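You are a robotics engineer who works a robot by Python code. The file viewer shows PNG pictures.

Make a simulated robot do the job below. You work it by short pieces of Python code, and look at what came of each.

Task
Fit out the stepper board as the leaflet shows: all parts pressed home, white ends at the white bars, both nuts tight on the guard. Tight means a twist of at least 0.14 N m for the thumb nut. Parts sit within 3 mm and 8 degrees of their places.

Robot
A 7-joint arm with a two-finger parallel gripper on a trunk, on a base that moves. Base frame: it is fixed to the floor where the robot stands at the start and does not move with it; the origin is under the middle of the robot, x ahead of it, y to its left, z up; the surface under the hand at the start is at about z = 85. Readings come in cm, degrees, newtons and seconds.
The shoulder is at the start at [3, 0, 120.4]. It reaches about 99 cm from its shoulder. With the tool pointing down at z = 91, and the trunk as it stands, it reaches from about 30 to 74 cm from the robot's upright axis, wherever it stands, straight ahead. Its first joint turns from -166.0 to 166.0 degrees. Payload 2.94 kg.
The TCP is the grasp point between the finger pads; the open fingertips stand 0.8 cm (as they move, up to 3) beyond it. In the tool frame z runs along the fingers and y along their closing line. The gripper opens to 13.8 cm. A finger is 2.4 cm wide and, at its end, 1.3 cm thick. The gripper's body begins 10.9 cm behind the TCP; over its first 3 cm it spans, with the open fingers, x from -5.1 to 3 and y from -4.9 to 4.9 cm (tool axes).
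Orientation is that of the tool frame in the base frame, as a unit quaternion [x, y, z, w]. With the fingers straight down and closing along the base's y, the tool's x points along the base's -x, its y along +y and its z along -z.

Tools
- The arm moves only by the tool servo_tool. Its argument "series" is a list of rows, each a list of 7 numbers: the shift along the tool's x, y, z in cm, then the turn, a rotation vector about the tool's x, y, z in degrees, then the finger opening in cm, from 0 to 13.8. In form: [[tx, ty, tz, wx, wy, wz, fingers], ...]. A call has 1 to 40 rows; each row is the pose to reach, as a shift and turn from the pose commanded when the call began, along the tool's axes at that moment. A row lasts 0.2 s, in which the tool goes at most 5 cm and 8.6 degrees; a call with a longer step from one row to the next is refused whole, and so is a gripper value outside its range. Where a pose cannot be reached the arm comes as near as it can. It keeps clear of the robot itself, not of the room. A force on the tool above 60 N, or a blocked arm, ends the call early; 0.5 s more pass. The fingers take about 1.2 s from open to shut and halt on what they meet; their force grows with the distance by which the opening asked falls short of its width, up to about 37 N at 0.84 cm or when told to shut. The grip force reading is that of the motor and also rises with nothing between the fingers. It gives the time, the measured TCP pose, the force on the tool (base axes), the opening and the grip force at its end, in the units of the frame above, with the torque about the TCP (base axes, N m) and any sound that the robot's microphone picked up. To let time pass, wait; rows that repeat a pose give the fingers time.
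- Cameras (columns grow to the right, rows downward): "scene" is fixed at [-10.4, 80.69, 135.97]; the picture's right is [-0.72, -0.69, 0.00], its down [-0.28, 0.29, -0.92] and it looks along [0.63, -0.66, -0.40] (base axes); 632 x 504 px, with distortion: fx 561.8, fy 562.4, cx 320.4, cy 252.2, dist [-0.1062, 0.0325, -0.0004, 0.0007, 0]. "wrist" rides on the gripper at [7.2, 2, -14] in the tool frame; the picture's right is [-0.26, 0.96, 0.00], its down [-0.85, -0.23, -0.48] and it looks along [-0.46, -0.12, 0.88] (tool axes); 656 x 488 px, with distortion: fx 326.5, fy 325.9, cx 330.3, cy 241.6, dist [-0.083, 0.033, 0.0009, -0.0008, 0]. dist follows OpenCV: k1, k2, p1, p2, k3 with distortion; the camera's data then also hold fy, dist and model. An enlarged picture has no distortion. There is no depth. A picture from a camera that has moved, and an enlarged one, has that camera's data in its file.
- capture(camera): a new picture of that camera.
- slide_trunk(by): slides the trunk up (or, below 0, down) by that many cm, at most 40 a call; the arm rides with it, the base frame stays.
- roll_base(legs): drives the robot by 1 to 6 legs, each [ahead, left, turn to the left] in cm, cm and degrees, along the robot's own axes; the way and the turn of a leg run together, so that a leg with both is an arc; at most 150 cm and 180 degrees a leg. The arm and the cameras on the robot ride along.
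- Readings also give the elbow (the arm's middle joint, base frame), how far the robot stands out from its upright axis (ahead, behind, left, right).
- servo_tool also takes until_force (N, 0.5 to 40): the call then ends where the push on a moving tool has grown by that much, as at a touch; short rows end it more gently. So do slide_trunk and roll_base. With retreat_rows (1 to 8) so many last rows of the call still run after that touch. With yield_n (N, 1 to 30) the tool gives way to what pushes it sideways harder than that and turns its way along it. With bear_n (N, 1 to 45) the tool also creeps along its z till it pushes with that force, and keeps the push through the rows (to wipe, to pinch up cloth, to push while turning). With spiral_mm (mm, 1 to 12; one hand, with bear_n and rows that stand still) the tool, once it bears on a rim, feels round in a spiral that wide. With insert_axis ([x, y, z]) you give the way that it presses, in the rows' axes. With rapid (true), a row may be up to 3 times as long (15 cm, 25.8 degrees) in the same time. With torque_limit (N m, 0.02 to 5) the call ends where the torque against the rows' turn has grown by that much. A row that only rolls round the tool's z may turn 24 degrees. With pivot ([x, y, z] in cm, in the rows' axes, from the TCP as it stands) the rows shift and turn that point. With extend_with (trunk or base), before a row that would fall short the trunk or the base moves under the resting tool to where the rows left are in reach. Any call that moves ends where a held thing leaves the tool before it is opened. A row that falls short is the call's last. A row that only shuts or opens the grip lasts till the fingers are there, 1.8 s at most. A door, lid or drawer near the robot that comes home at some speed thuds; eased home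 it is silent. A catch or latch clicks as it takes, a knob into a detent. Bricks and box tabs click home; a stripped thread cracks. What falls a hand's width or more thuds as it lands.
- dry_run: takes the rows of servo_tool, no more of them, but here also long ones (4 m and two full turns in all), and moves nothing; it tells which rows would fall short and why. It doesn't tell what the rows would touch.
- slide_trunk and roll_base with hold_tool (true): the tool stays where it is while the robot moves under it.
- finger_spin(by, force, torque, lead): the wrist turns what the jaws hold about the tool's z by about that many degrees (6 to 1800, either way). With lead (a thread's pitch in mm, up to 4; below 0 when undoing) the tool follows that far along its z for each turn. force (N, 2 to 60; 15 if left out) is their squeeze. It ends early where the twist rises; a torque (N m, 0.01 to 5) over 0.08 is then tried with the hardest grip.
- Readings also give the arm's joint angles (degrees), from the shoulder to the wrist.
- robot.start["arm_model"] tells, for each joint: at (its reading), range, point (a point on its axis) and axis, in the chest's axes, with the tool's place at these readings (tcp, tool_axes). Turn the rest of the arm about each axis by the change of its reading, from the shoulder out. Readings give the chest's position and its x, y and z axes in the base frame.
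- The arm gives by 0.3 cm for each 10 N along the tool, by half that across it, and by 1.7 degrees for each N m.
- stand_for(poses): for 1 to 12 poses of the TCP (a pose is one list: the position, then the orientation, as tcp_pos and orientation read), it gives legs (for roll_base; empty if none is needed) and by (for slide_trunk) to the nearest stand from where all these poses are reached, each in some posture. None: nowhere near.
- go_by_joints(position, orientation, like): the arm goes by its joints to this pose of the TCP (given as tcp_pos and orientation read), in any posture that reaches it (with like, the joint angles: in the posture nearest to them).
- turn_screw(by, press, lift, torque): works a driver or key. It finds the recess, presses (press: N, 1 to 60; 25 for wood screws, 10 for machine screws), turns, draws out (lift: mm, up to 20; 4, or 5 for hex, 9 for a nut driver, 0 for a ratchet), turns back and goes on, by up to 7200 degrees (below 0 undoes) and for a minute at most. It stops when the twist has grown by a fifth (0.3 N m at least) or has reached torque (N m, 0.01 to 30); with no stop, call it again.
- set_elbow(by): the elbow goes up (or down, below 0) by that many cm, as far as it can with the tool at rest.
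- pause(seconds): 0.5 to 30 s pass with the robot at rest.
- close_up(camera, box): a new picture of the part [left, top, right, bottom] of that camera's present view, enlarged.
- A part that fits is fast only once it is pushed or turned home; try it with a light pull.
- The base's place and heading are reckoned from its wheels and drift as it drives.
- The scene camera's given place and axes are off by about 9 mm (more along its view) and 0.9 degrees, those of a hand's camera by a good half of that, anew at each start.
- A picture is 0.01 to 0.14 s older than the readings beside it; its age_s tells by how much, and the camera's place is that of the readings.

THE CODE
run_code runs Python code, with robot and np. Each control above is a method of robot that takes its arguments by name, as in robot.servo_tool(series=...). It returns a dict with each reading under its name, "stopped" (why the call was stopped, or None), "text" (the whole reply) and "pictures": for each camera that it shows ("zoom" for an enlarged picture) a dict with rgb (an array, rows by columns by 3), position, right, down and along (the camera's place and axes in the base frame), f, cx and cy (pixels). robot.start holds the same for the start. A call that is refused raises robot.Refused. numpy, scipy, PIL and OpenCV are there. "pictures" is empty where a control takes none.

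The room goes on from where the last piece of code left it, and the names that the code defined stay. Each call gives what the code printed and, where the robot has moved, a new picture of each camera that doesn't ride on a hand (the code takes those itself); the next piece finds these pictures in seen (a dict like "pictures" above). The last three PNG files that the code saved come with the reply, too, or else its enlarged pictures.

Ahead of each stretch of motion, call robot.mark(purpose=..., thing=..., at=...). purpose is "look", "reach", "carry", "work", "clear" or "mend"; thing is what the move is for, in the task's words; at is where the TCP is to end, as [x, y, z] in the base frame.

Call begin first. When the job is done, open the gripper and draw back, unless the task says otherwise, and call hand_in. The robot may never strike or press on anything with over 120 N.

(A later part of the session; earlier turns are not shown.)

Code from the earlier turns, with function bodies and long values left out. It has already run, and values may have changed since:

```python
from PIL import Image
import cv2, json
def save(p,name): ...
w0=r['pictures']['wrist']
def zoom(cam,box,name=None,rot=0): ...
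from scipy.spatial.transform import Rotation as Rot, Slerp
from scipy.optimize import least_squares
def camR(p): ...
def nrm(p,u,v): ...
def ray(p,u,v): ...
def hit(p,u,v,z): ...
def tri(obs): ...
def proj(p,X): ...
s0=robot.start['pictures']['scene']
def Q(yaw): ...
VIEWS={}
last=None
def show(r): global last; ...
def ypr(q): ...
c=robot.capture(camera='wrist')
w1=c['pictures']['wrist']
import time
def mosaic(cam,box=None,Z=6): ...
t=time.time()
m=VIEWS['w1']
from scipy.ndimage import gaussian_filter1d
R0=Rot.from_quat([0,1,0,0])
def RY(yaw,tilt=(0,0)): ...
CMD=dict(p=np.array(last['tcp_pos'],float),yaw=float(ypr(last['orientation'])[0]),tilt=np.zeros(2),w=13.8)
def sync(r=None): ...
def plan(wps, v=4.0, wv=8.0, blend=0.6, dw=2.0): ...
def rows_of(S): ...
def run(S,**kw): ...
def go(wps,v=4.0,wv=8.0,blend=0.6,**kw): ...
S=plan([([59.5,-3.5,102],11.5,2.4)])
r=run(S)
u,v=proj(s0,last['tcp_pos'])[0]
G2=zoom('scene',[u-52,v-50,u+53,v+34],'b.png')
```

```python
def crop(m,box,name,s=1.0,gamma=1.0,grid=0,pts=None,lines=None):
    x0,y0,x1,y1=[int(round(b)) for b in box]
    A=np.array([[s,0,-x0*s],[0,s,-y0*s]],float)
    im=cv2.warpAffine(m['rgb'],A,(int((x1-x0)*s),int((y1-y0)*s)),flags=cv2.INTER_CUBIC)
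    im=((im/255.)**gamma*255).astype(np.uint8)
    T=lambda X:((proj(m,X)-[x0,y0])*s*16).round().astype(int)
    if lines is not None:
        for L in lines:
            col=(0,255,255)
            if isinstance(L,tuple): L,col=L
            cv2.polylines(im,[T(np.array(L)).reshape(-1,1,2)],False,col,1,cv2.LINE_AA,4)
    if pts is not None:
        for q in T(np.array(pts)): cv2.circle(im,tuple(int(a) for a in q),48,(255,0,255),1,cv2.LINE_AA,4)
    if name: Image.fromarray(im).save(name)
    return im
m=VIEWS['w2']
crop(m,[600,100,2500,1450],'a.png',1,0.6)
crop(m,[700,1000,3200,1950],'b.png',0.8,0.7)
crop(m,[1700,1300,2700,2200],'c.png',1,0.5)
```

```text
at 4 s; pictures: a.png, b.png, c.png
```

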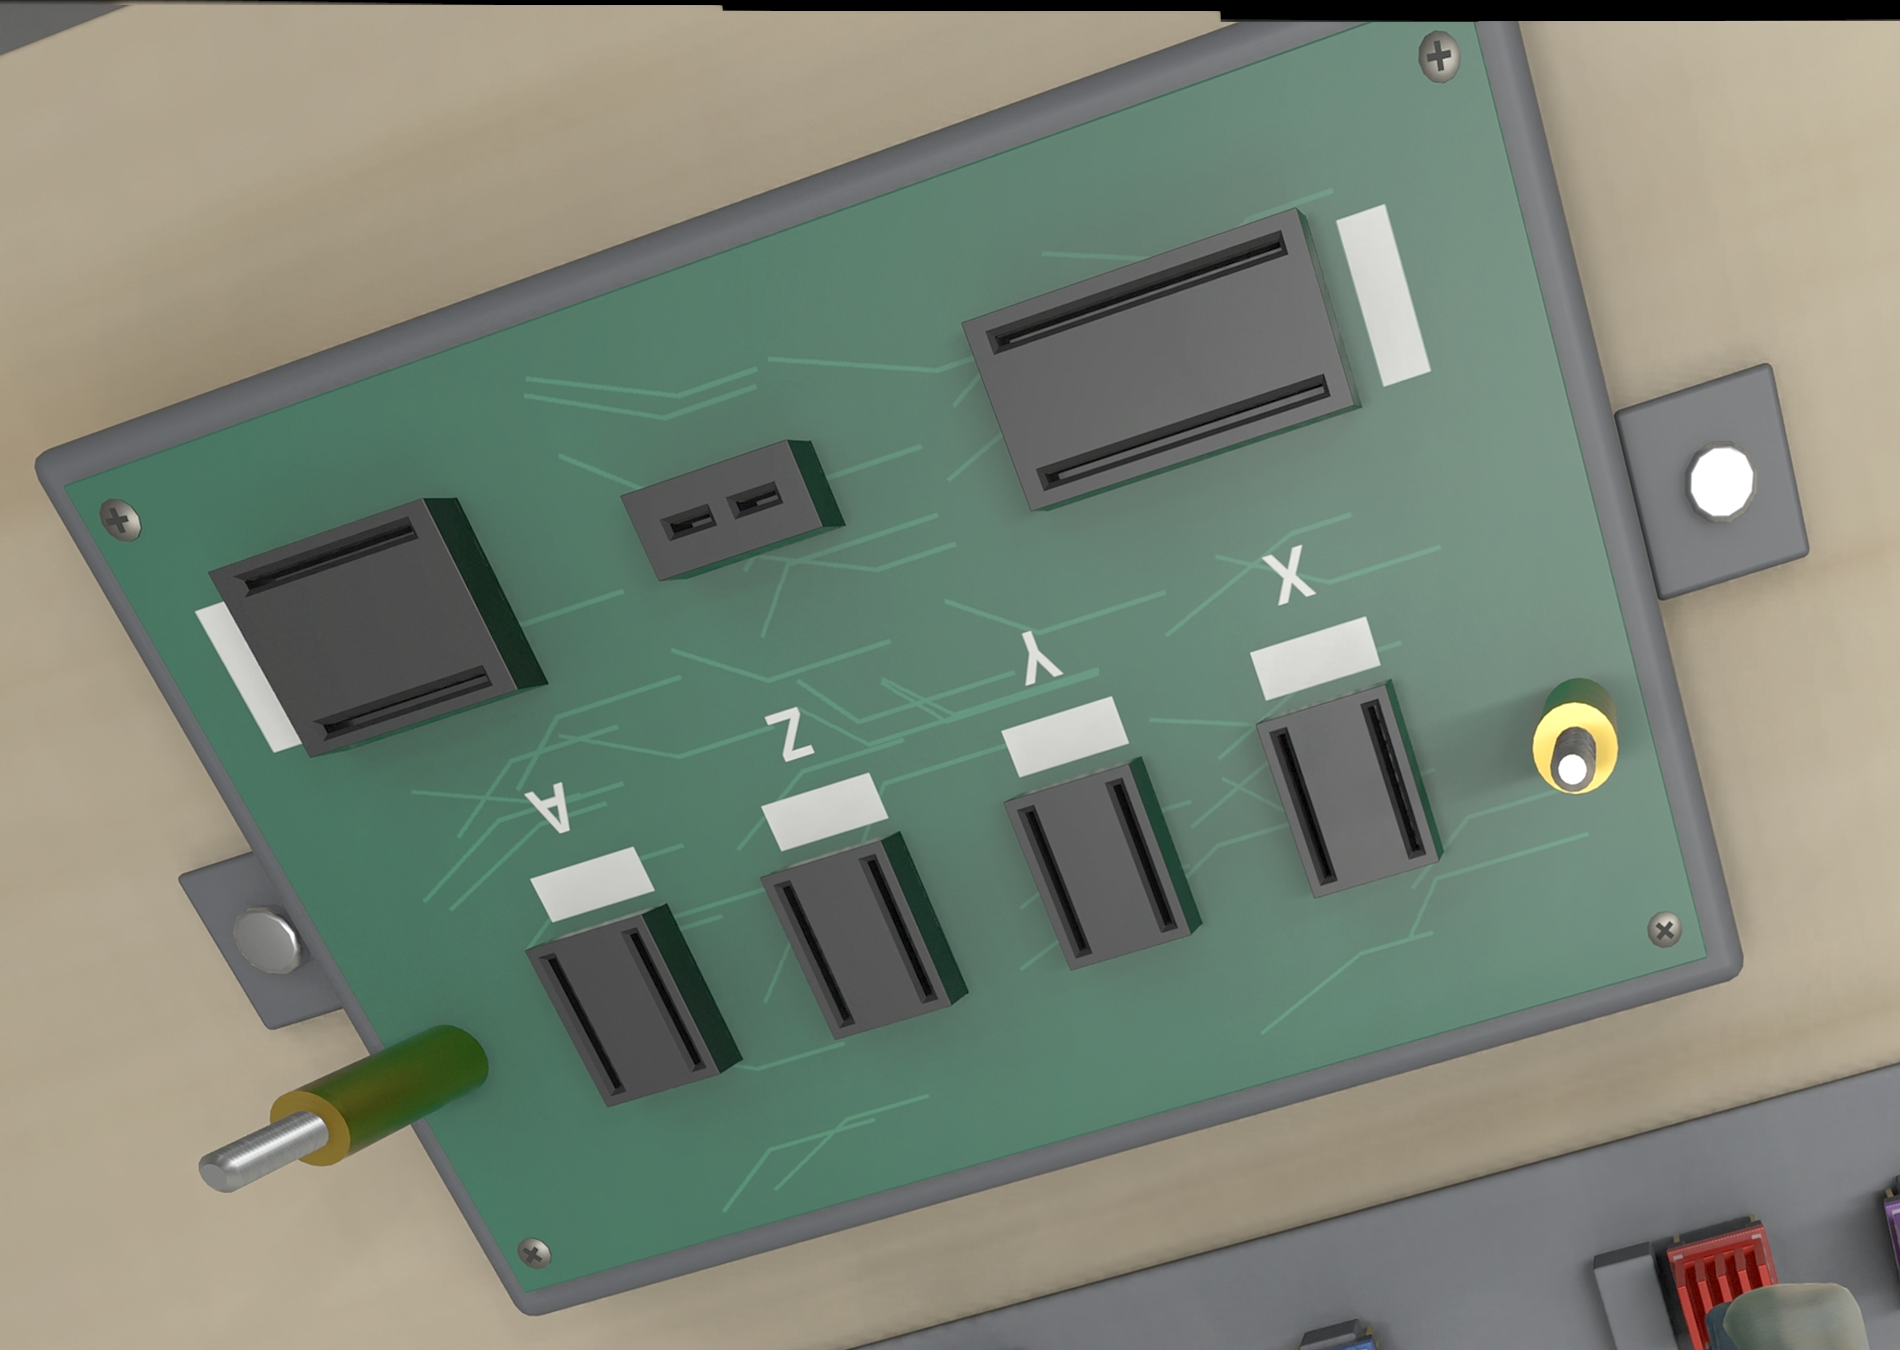

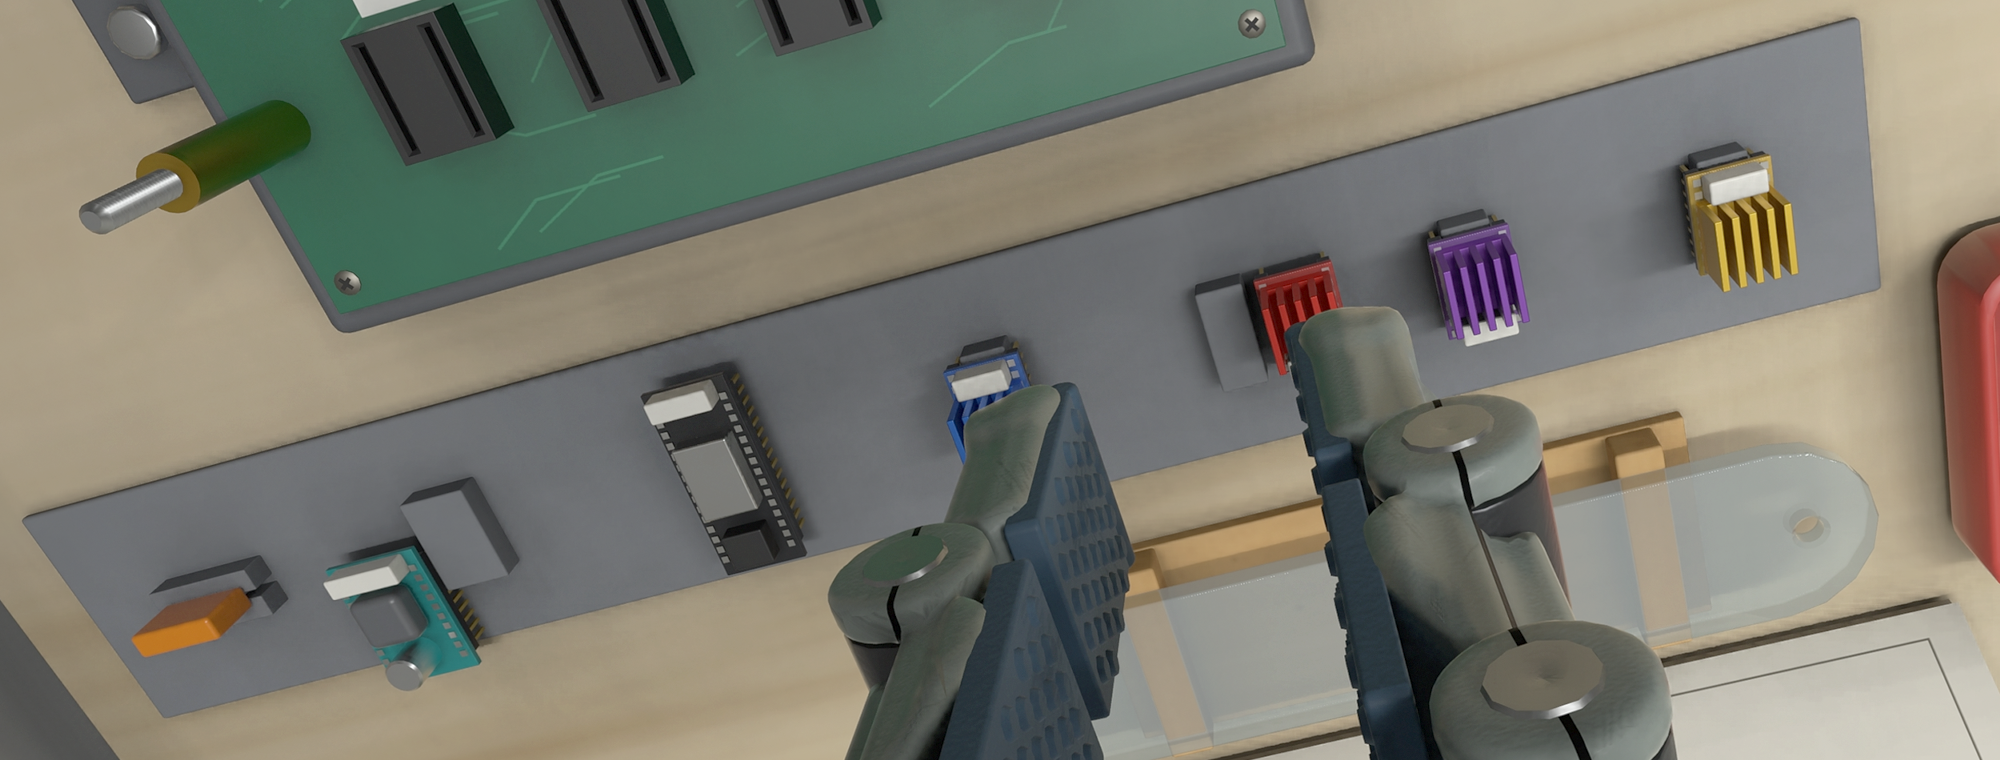

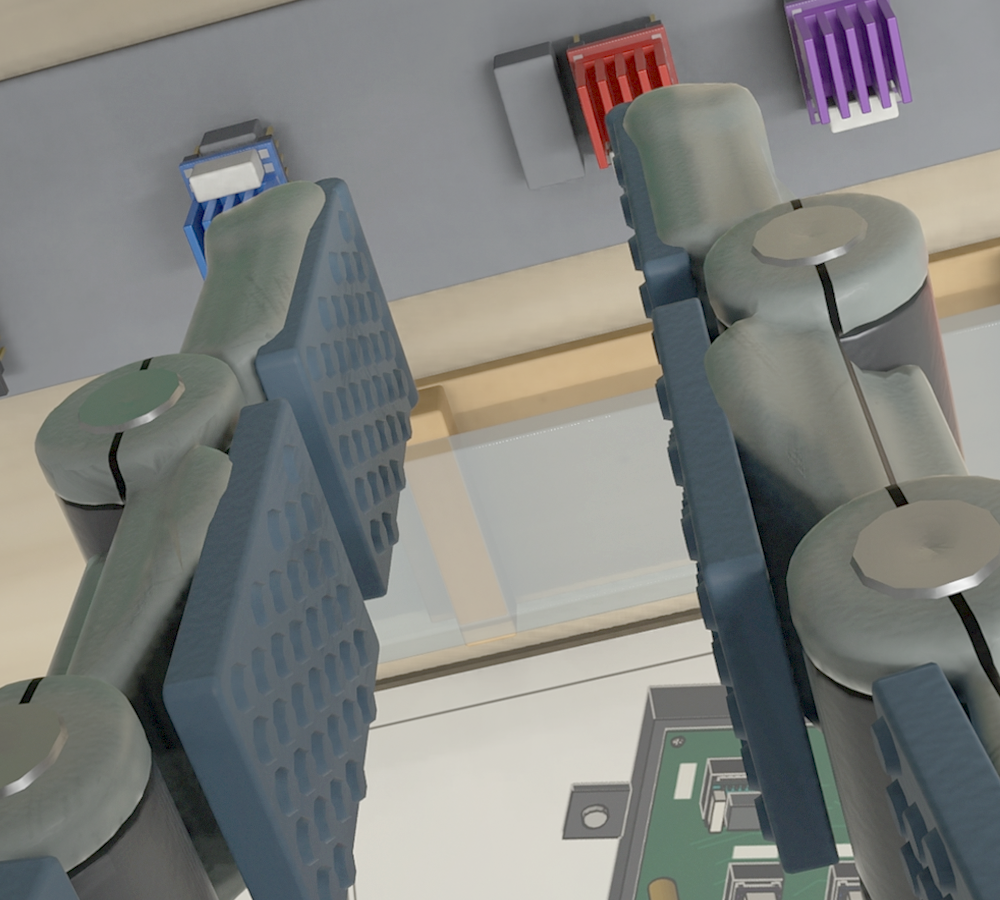

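```python
m=VIEWS['s']; print(proj(m,[[55,-4.4,91],[50,-26,85],[47,-4,84],[61,8,84]]))
crop(m,[2300,1470,2940,1950],'a.png',2.5,0.55)
crop(m,[1880,1480,2680,1960],'b.png',2.4,0.6)
crop(VIEWS['w1'],[460,700,1500,1550],'c.png',1.8,0.55)
```

```text
[[2464.63  1650.304]
 [2912.954 1671.666]
 [2635.902 1909.759]
 [2088.101 1895.753]]
at 4 s; pictures: a.png, b.png, c.png
```

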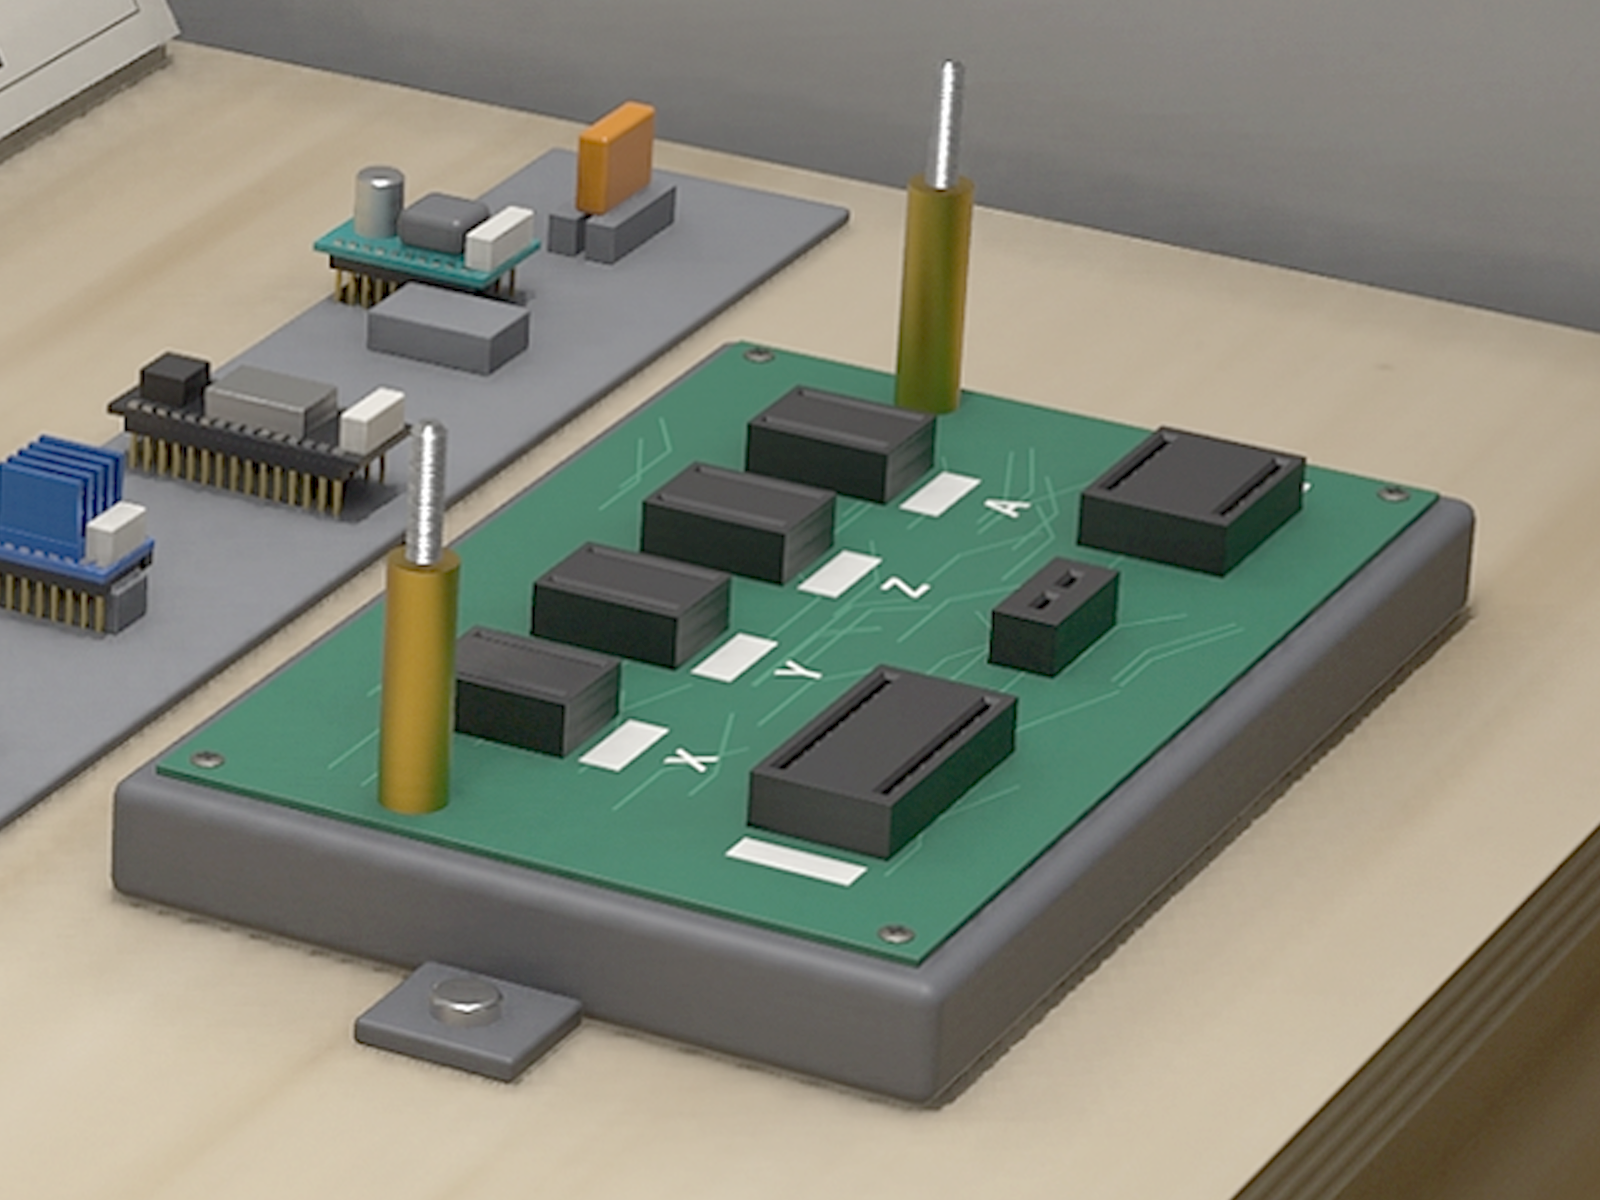

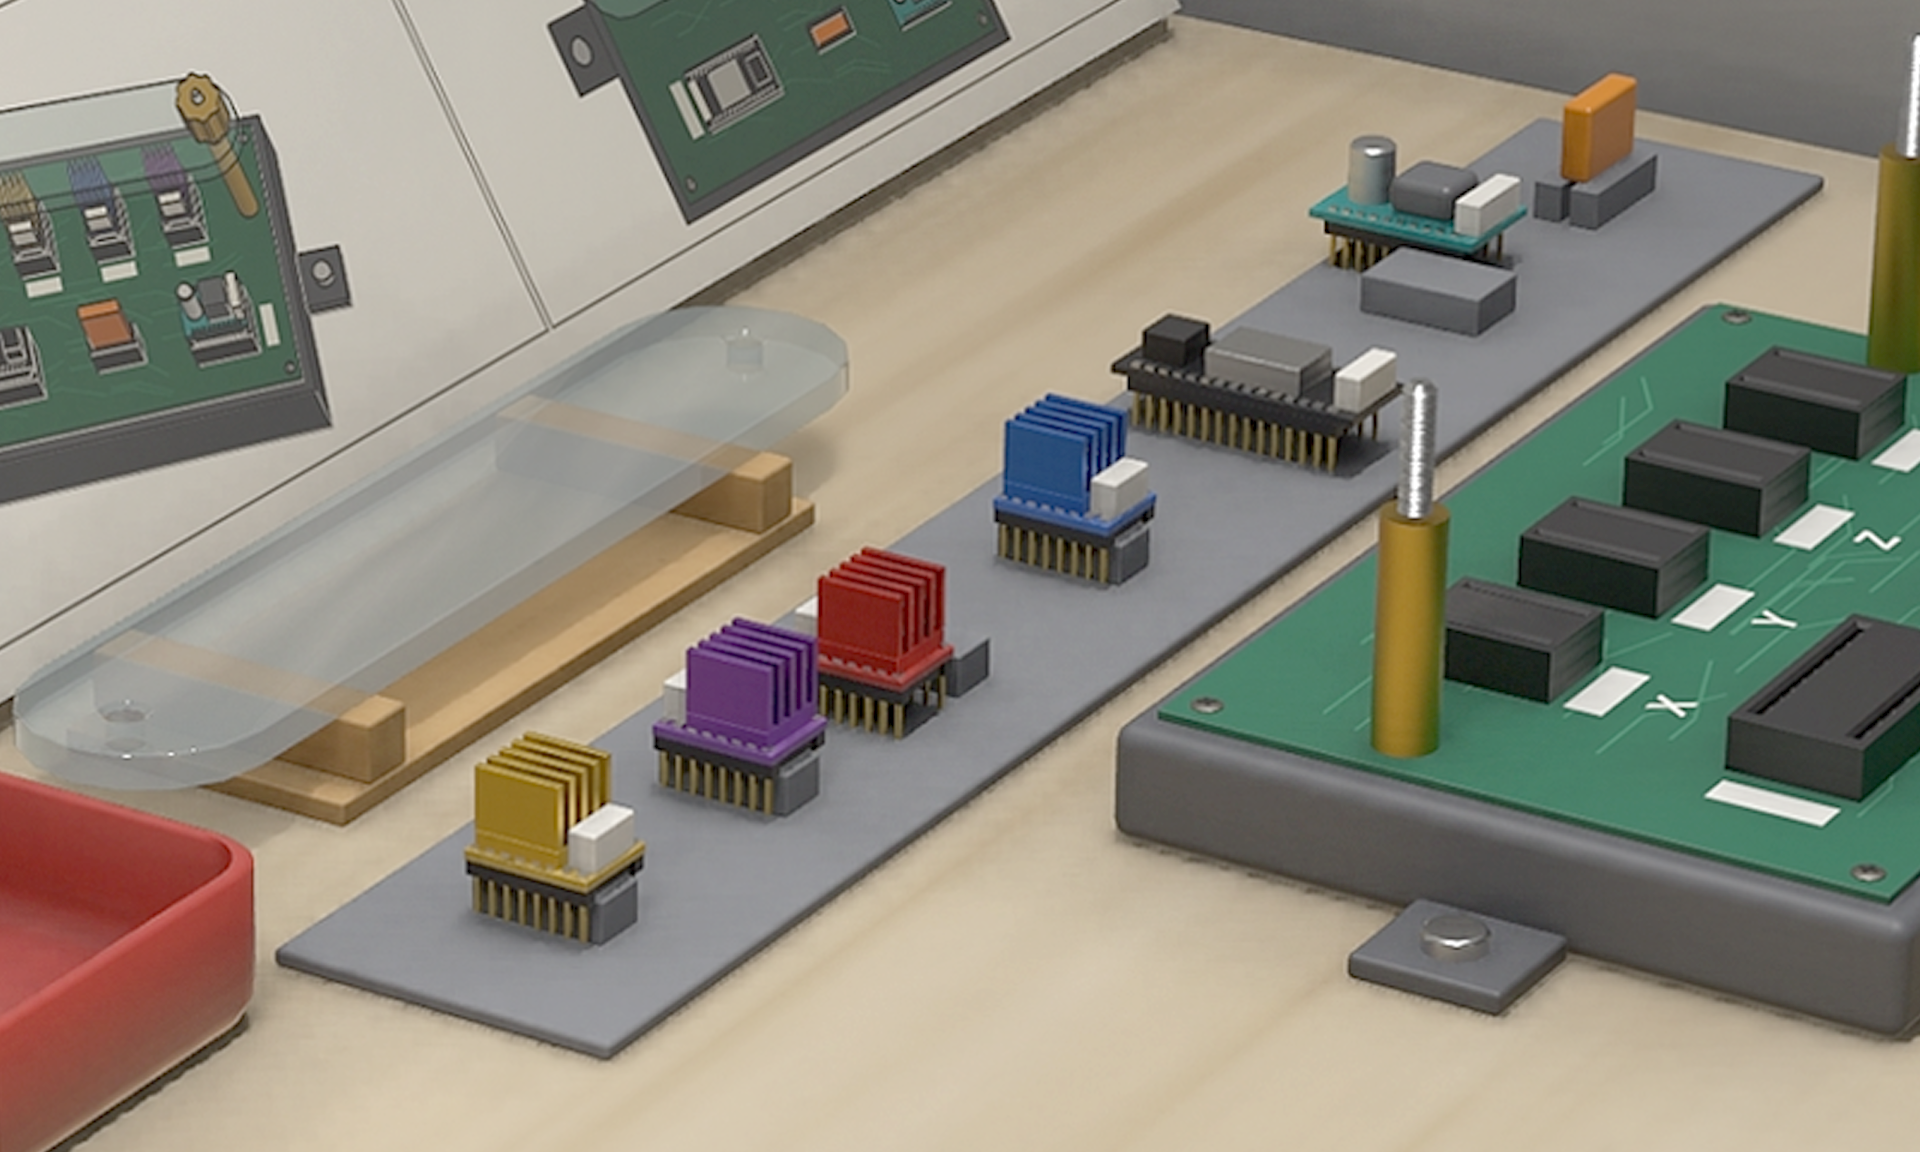

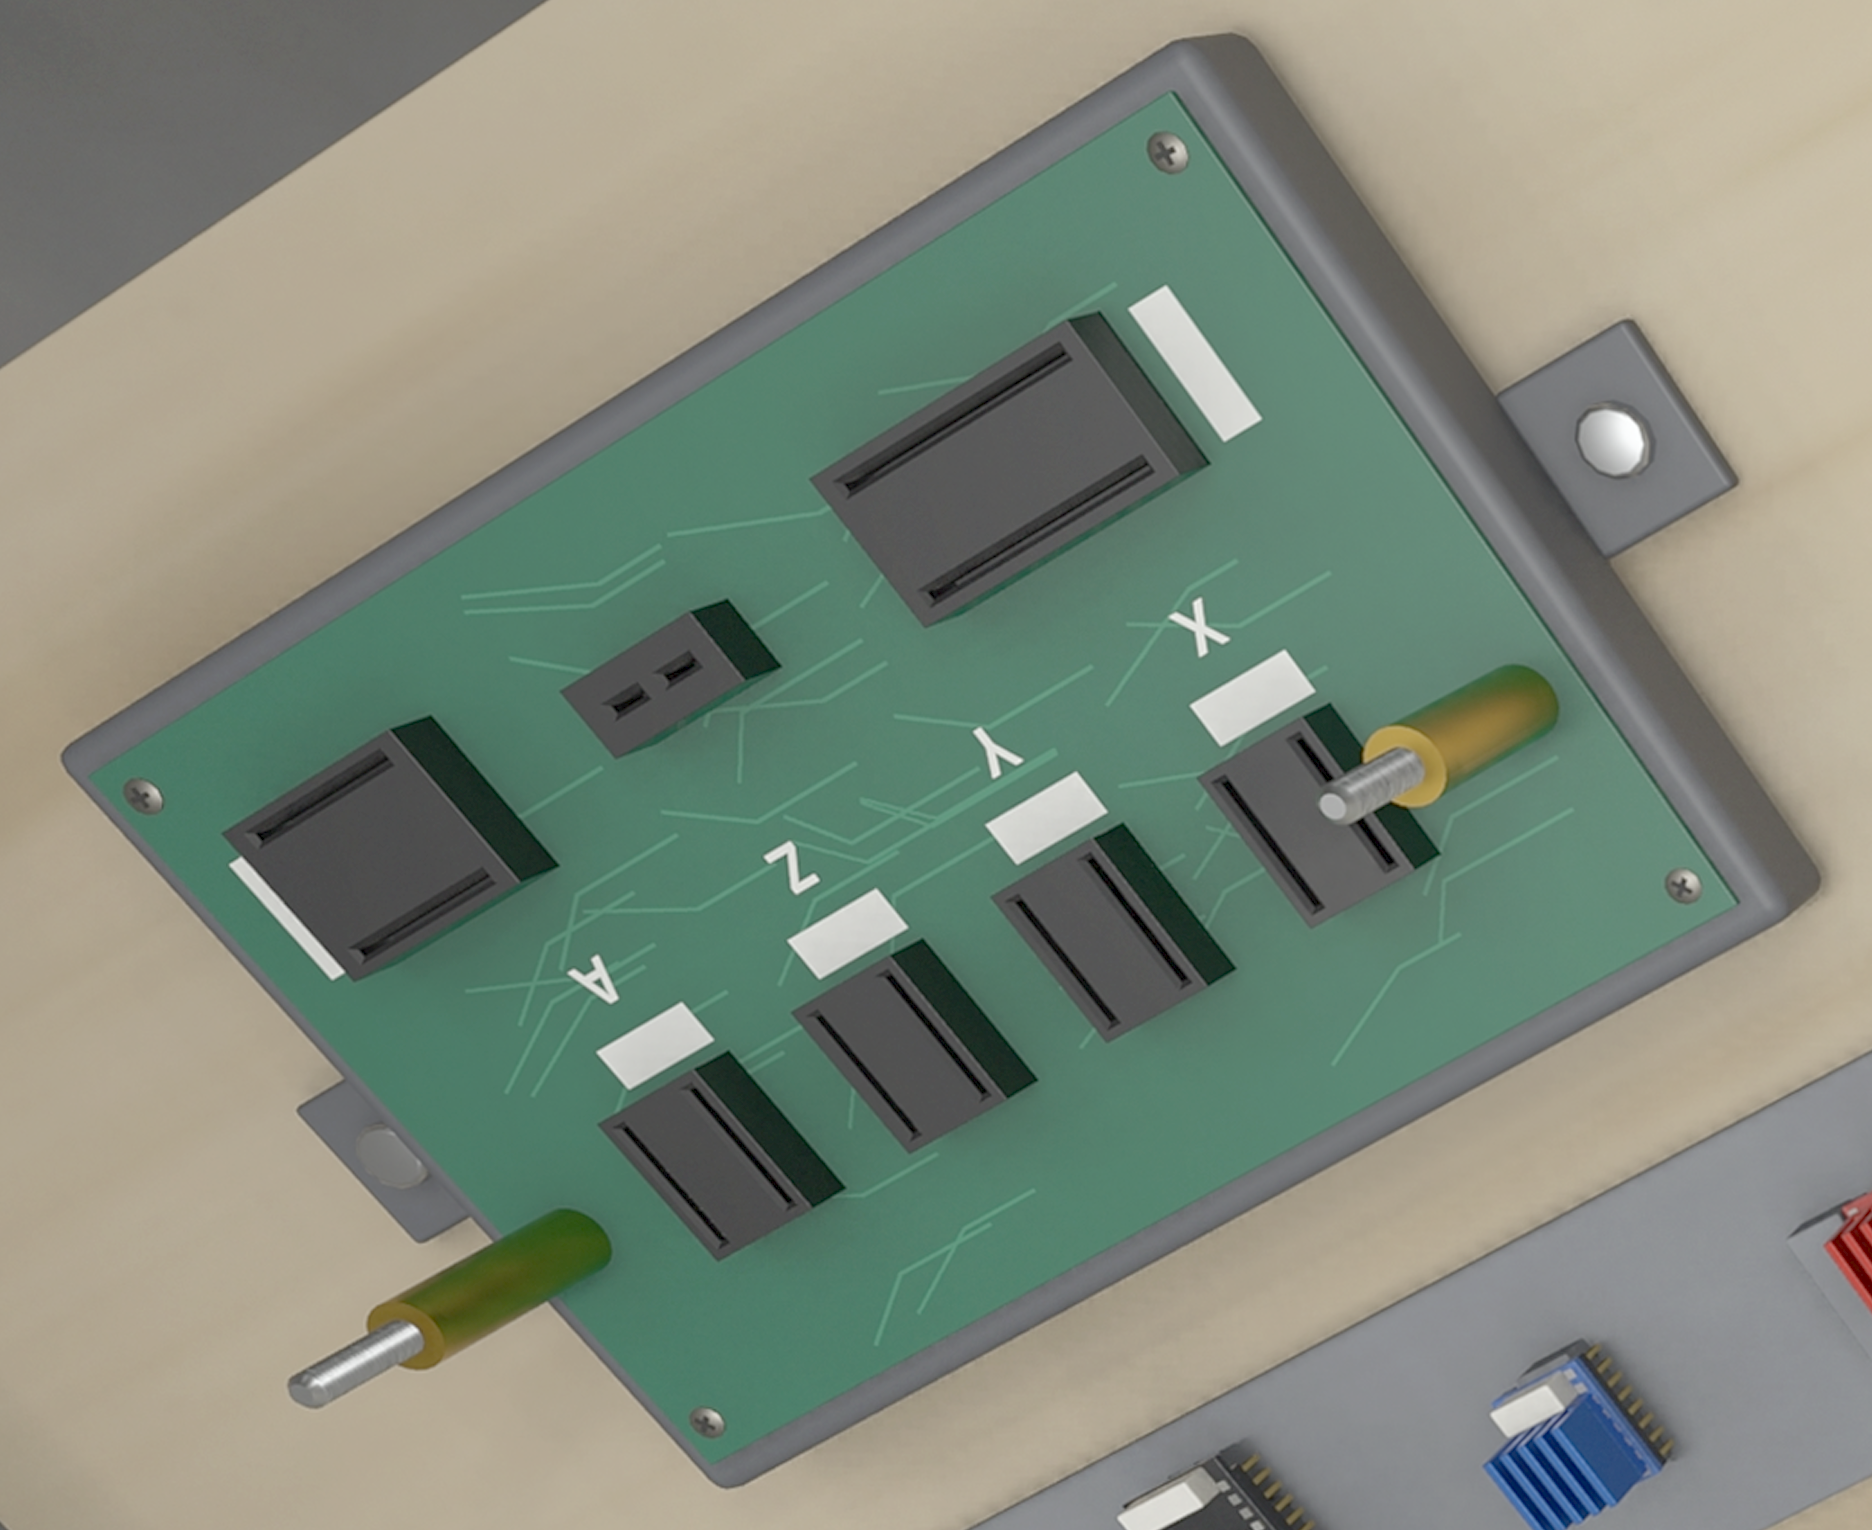

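```python
OBS=[]  # (view, name, u, v, sigma)
def add(view,org,s,d,sig=1.0):
    for k,L in d.items():
        if isinstance(L,tuple): OBS.append((view,k,org[0]+L[0]/s,org[1]+L[1]/s,sig))
        else:
            for i,q in enumerate(L):
                if q is not None: OBS.append((view,f'{k}.{i}',org[0]+q[0]/s,org[1]+q[1]/s,sig))
add('w2',(600,100),1,dict(barX=[(1250,653),(1367,617),(1381,664),(1266,700)],barY=[(1001,731),(1113,696),(1129,742),(1020,777)],barZ=[(761,807),(870,772),(888,817),(781,851)],barA=[(530,879),(634,847),(655,890),(553,922)],barN=[(1336,220),(1385,204),(1431,371),(1384,387)],
 sX=[(1256,724),(1386,683),(1438,861),(1316,898)],sY=[(1004,803),(1130,764),(1190,934),(1072,970)],sZ=[(761,878),(882,840),(951,1004),(836,1040)],sA=[(526,950),(643,914),(720,1072),(609,1107)],sN=[(962,323),(1297,208),(1354,406),(1032,512)],sF=[(621,496),(787,440),(823,526),(659,581)],sT=[(208,572),(423,499),(516,689),(311,757)],
 scr=[(118,520),(1439,56),(1665,930),(532,1254)],pcb=[(64,486),None,(1707,956),(524,1292)],topL=(1572,769),topR=(213,1173),shL=(1575,748),shR=(310,1128)))
add('w1',(460,700),1.8,dict(barX=[(1190,706),(1285,650),(1316,691),(1221,746)],barY=[(985,825),(1077,771),(1108,811),(1017,865)],barZ=[(787,941),(877,888),(908,927),(820,979)],barA=[(596,1052),(682,1002),(714,1040),(629,1089)],barN=[(1128,308),(1166,285),(1262,419),(1225,442)],
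 sX=[(1198,778),(1303,717),(1414,868),(1311,928)],sY=[(991,897),(1094,838),(1206,985),(1107,1043)],sZ=[(791,1013),(890,955),(1005,1098),(910,1153)],sA=[(598,1124),(694,1068),(812,1207),(719,1261)],sN=[(809,479),(1069,320),(1179,475),(925,628)],sF=[(560,691),(691,612),(745,679),(616,758)],sT=[(221,833),(390,731),(519,882),(355,981)],
 scr=[(141,796),(1166,153),(1683,885),(706,1423)],pcb=[(87,776),(1171,91),(1737,902),(713,1463)],topL=(1332,806),topR=(303,1391),shL=(1405,766),shR=(406,1335)),0.7)
add('s',(2300,1470),2.5,dict(barX=[(669,728),(616,772),(580,763),(633,719)],barY=[(778,642),(728,683),(692,674),(743,633)],barZ=[(882,558),(834,598),(799,590),(847,550)],barA=[(981,479),(936,517),(901,509),(946,471)],barN=[(867,868),(849,886),(726,854),(745,838)],
 sX=[(622,660),(564,706),None,(480,625)],sY=[(731,575),(677,619),(533,585),(590,541)],sZ=[(836,494),(785,535),(643,503),(697,462)],sA=[(936,415),(887,456),(748,424),(799,385)],sN=[(1017,696),(890,807),(750,772),(882,664)],sF=[(1119,570),(1056,626),(991,611),(1057,556)],sT=[(1306,458),(1226,527),(1080,494),(1163,426)],
 scr=[(1393,492),(896,932),(207,757),(759,353)],pcb=[(1440,493),(918,960),(156,768),(735,341)],topL=(428,424),topR=(952,62),shL=(423,558),shR=(941,183)),0.6)
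add('w2',(700,1000),0.8,dict(mat=[(23,519),(1859,17),(1881,288),(165,718)]),2.5)
add('w1',(400,650),1,dict(mat=[(296,1060),(1456,447),(1566,636),(435,1201)]),2)
add('s',(1880,1480),2.4,dict(mat=[(1824,178),(609,1050),(275,953),(1543,117)]),2)
add('w2',(1700,1300),1,{'T:k1-':(130,397),'T:k1+':(808,234),'T:k2+':(932,548)},2)
add('w2',(1700,1300),1,{'T:tip+-':(343,181),'T:tip--':(417,403),'T:bk+-':(297,352),'T:bk--':(386,596),'T:tip++':(605,112),'T:bk++':(644,265)},5)
G2['nom']={k:np.array(G2[k],float) for k in ('position','right','down','along')}; G2['cam']='scene'; G2['hand']='w2'; VIEWS['g2']=G2
add('g2',(0,0),1,{'T:k1+':(314,325),'T:k1-':(390,283),'T:k2+':(316,204),'T:k2-':(395,168),'T:tip+-':(364,396)},1.5)
# nominal camera in the tool frame
def nomHE(m):
    Rt=Rot.from_quat(m['q']); return Rt.inv().apply(m['nom']['position']-m['tcp']), Rt.inv()*Rot.from_matrix(camR(m['nom']))
for k in ('w1','w2'): a,b=nomHE(VIEWS[k]); print(a,b.as_rotvec(degrees=True))
HEp=np.mean([nomHE(VIEWS[k])[0] for k in ('w1','w2')],0); HER=Rot.concatenate([nomHE(VIEWS[k])[1] for k in ('w1','w2')]).mean()
PAR=dict(B=[54.7,-13.7,86,11.3],he=np.zeros(6),sc=np.zeros(6),hs=[0.9],ds=[1.2,0.85],db=[.3,.75],
 barX=[0.3,4.9],barY=[.3,1.6],barZ=[.3,-1.6],barA=[.3,-4.9],barN=[-3,7,1,.3],sX=[2.2,4.9],sY=[2.2,1.6],sZ=[2.2,-1.6],sA=[2.2,-4.9],sN=[-3,4,1.1,2.1],sF=[-3,-1,.5,1.1],sT=[-3,-6,1.2,1.4],
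 scr=[5.4,9.4,.1],pcb=[6,10],pL=[2.2,9.1],pR=[2.2,-9.1],hp=[3.9,5.9],mat=[65,-10,84.3,11.3,2.7,20],k1=[1.5,2.3,-2],k2=[1.5,2.3,-6],pad=[1.15,1.25,2.8,-1])
PAR={k:np.array(v,float) for k,v in PAR.items()}
SG=np.array([[-1,-1],[-1,1],[1,1],[1,-1]])
def Rz(a): a=np.radians(a); return np.array([[np.cos(a),-np.sin(a),0],[np.sin(a),np.cos(a),0],[0,0,1]])
def B2W(x,P=None):
    P=P or PAR; return np.array(x,float)@Rz(P['B'][3]).T+P['B'][:3]
def toolpose(k,P=None):
    P=P or PAR; m=VIEWS[k]; d=P.get('n_'+k,np.zeros(6))
    if 'Rt' not in m:
        m['Rt']=(Rot.from_matrix(camR(m['nom']))*HER.inv()).as_matrix(); m['pt']=m['nom']['position']-m['Rt']@HEp
    return m['pt']+d[:3], Rot.from_rotvec(d[3:],degrees=True).as_matrix()@m['Rt']
def campose(k,P=None):
    P=P or PAR; m=VIEWS[k]
    if m['cam']=='scene': return m['nom']['position']+P['sc'][:3], camR(m['nom'])@Rot.from_rotvec(P['sc'][3:],degrees=True).as_matrix()
    p,R=toolpose(k,P); return p+R@(HEp+P['he'][:3]), R@(HER*Rot.from_rotvec(P['he'][3:],degrees=True)).as_matrix()
def point(n,P):
    if n.startswith('T:'):
        n=n[2:]; s=lambda c:1 if c=='+' else -1
        if n[0]=='k': return P[n[:2]]*[1,s(n[2]),1]
        a=P['pad']; return np.array([a[0]*s(n[-2]),a[1]*s(n[-1]),a[2] if n[0]=='t' else a[3]])
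    if n.startswith('F:'): return P[n]
    if '.' in n:
        k,i=n.split('.'); g=SG[int(i)]
        if k=='mat': a=P['mat']; return Rz(a[3])@np.r_[g*a[4:6],0]+a[:3]
        if k=='scr': x=np.r_[g*P[k][:2],P[k][2]]
        elif k=='pcb': x=np.r_[g*P[k],0]
        else:
            a=P[k]; h=a[2:4] if len(a)>2 else P['ds' if k[0]=='s' else 'db']
            x=np.r_[a[:2]+g*h,P['hs'][0] if k[0]=='s' else 0]
    else: x=np.r_[P['p'+n[-1]],P['hp'][1 if n[:3]=='top' else 0]]
    return B2W(x,P)
NP,NR=0.04,0.08
def resid(P,split=False):
    vs=sorted({o[0] for o in OBS}); C={k:campose(k,P) for k in vs}; pts={n:point(n,P) for n in {o[1] for o in OBS}}; TP={}
    e=[]
    for k,n,u,v,s in OBS:
        X=pts[n]; m=VIEWS[k]
        if n.startswith('T:'):
            h=m.get('hand',k)
            if h not in TP: TP[h]=toolpose(h,P)
            X=TP[h][0]+TP[h][1]@X
        c=(X-C[k][0])@C[k][1]; e+= [(c[0]/c[2]*m['f']+m['cx']-u)/s,(c[1]/c[2]*m['f']+m['cy']-v)/s]
    pr=list(P['he']/[.3,.3,.3,.3,.3,.3])+list(P['sc']/[1,1,1,.6,.6,.6])
    for k in P:
        if k.startswith('n_'): pr+=list(P[k]/([NP]*3+[NR]*3))
    return (np.array(e),np.array(pr)) if split else np.r_[e,pr]
def applycal():
    for k,m in VIEWS.items():
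        p,R=campose(k); m['position']=p; m['right'],m['down'],m['along']=R.T
def BA(verbose=True):
    for k in {o[0] for o in OBS}:
        if VIEWS[k]['cam']=='wrist': PAR.setdefault('n_'+k,np.zeros(6))
    keys=list(PAR); idx=np.cumsum([0]+[len(PAR[k]) for k in keys])
    un=lambda x:{k:x[idx[i]:idx[i+1]] for i,k in enumerate(keys)}
    s=least_squares(lambda x:resid(un(x)),np.concatenate([PAR[k] for k in keys]),method='lm')
    PAR.update(un(s.x)); sd=un(np.sqrt(np.diag(np.linalg.pinv(s.jac.T@s.jac))))
    e,pr=resid(PAR,True); print('rms',e.std(),'prior',np.sqrt((pr**2).mean()))
    for o,x in zip(OBS,e.reshape(-1,2)):
        if np.abs(x).max()>3: print('  out',o[:2],x)
    for k in keys:
        if verbose or k in('B','he','pad','pcb') or k.startswith('n_'): print(k,PAR[k],'+-',sd[k])
    applycal()
BA()
```

```text
[  7.322   2.129 -13.96 ] [-19.771 -26.04  102.913]
[  7.476   2.082 -14.027] [-19.985 -25.993 102.526]
rms 0.6794464072758598 prior 0.5093385196876157
  out ('s', 'pcb.3') [ 3.826 -0.512]
B [ 53.871 -12.626  87.325  11.374] +- [0.063 0.061 0.299 0.125]
he [ 0.28  -0.042  0.016  0.28  -0.062  0.147] +- [0.051 0.028 0.287 0.083 0.094 0.114]
sc [ 0.15  -0.201  0.19   0.394 -0.03  -0.027] +- [0.247 0.219 0.304 0.043 0.122 0.068]
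hs [0.839] +- [0.007]
ds [1.138 0.897] +- [0.003 0.003]
db [0.3   0.819] +- [0.002 0.003]
barX [0.547 5.386] +- [0.006 0.015]
barY [0.544 1.778] +- [0.006 0.009]
barZ [ 0.544 -1.817] +- [0.006 0.009]
barA [ 0.544 -5.405] +- [0.006 0.014]
barN [-3.096  7.585  0.911  0.312] +- [0.009 0.018 0.004 0.005]
sX [2.2   5.391] +- [0.008 0.016]
sY [2.205 1.79 ] +- [0.007 0.011]
sZ [ 2.2   -1.808] +- [0.007 0.01 ]
sA [ 2.198 -5.397] +- [0.008 0.014]
sN [-3.089  4.785  1.045  2.149] +- [0.008 0.014 0.004 0.007]
sF [-3.095 -1.112  0.491  1.15 ] +- [0.008 0.009 0.004 0.006]
sT [-3.096 -6.216  1.141  1.54 ] +- [0.009 0.016 0.005 0.007]
scr [5.198 8.996 0.073] +- [0.012 0.021 0.01 ]
pcb [5.737 9.485] +- [0.013 0.022]
pL [2.207 8.578] +- [0.01  0.024]
pR [ 2.183 -8.594] +- [0.01  0.023]
hp [3.616 5.595] +- [0.018 0.019]
mat [ 64.93  -10.366  85.581  11.349   2.772  19.949] +- [0.068 0.075 0.302 0.131 0.017 0.054]
k1 [ 1.344  2.594 -1.183] +- [0.04  0.015 0.292]
k2 [ 1.357  2.707 -5.257] +- [0.046 0.018 0.291]
pad [ 1.199  1.315  2.46  -0.787] +- [0.022 0.02  0.296 0.299]
n_w1 [-0.021 -0.025  0.026 -0.027 -0.034  0.025] +- [0.036 0.037 0.037 0.061 0.063 0.056]
n_w2 [ 0.021  0.025 -0.026  0.03   0.045 -0.061] +- [0.036 0.038 0.037 0.063 0.063 0.057]
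at 4 s; pictures: none, as the robot has not moved
```

```python
r=robot.pause(seconds=0.5); show(r)
p=robot.capture(camera='wrist')['pictures']['wrist']
print(p['position'],VIEWS['w2']['nom']['position'],(Rot.from_matrix(camR(p))*Rot.from_matrix(camR(VIEWS['w2']['nom'])).inv()).as_rotvec(degrees=True))
Rt=Rot.from_quat(r['orientation']); print(Rt.inv().apply(p['position']-r['tcp_pos']),(Rt.inv()*Rot.from_matrix(camR(p))).as_rotvec(degrees=True),(Rt.inv()*Rot.from_matrix(camR(p))).as_matrix().T)
Rt=Rot.from_quat(robot.start['orientation']); print(Rt.inv().apply(w0['position']-robot.start['tcp_pos']),(Rt.inv()*Rot.from_matrix(camR(w0))).as_rotvec(degrees=True))
def around(k,X,half,name,s=None,gamma=0.6,**kw):
    m=VIEWS[k]; u,v=proj(m,X)[0]; d=(np.array(X)-m['position'])@m['along']; h=int(half*m['f']/d); s=s or round(500/h,1)
    u,v=int(u),int(v); print(k,'org',(u-h,v-h),'s',s); return crop(m,[u-h,v-h,u+h,v+h],name,s,gamma,**kw)
Xr=hit(VIEWS['w1'],400+1125,650+742,86.8); print(Xr)
for k,n in zip(('w1','w2','s'),'abc'): around(k,Xr+[-.3,1.5,0],3.4,n+'.png',s={'w1':5,'w2':3.5,'s':7}[k])
```

```text
t 4.5 stop None pos [59.65, -3.77, 102.04] ypr [11.71  0.13 -0.1 ] F [0.2, 0.9, 0.2] T [-0.03, 0.0, 0.0] w 2.41 ff 0.1 j [4.3, 30.7, -9.0, 100.8, 5.9, 49.0, -27.4]
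[ 52.07  -3.1  116.15] [ 51.95  -3.14 116.04] [ 0.015 -0.004  0.388]
[  7.317   2.169 -14.098] [-19.93  -26.086 102.928] [[-0.265  0.964 -0.001]
 [-0.848 -0.233 -0.477]
 [-0.46  -0.126  0.879]]
[  7.276   2.085 -13.97 ] [-19.879 -25.995 102.869]
[63.049 -2.147 86.8  ]
w1 org (1443, 1238) s 5
w2 org (2205, 1158) s 3.5
s org (2128, 1666) s 7
at 5 s; pictures: scene, a.png, b.png, c.png
```

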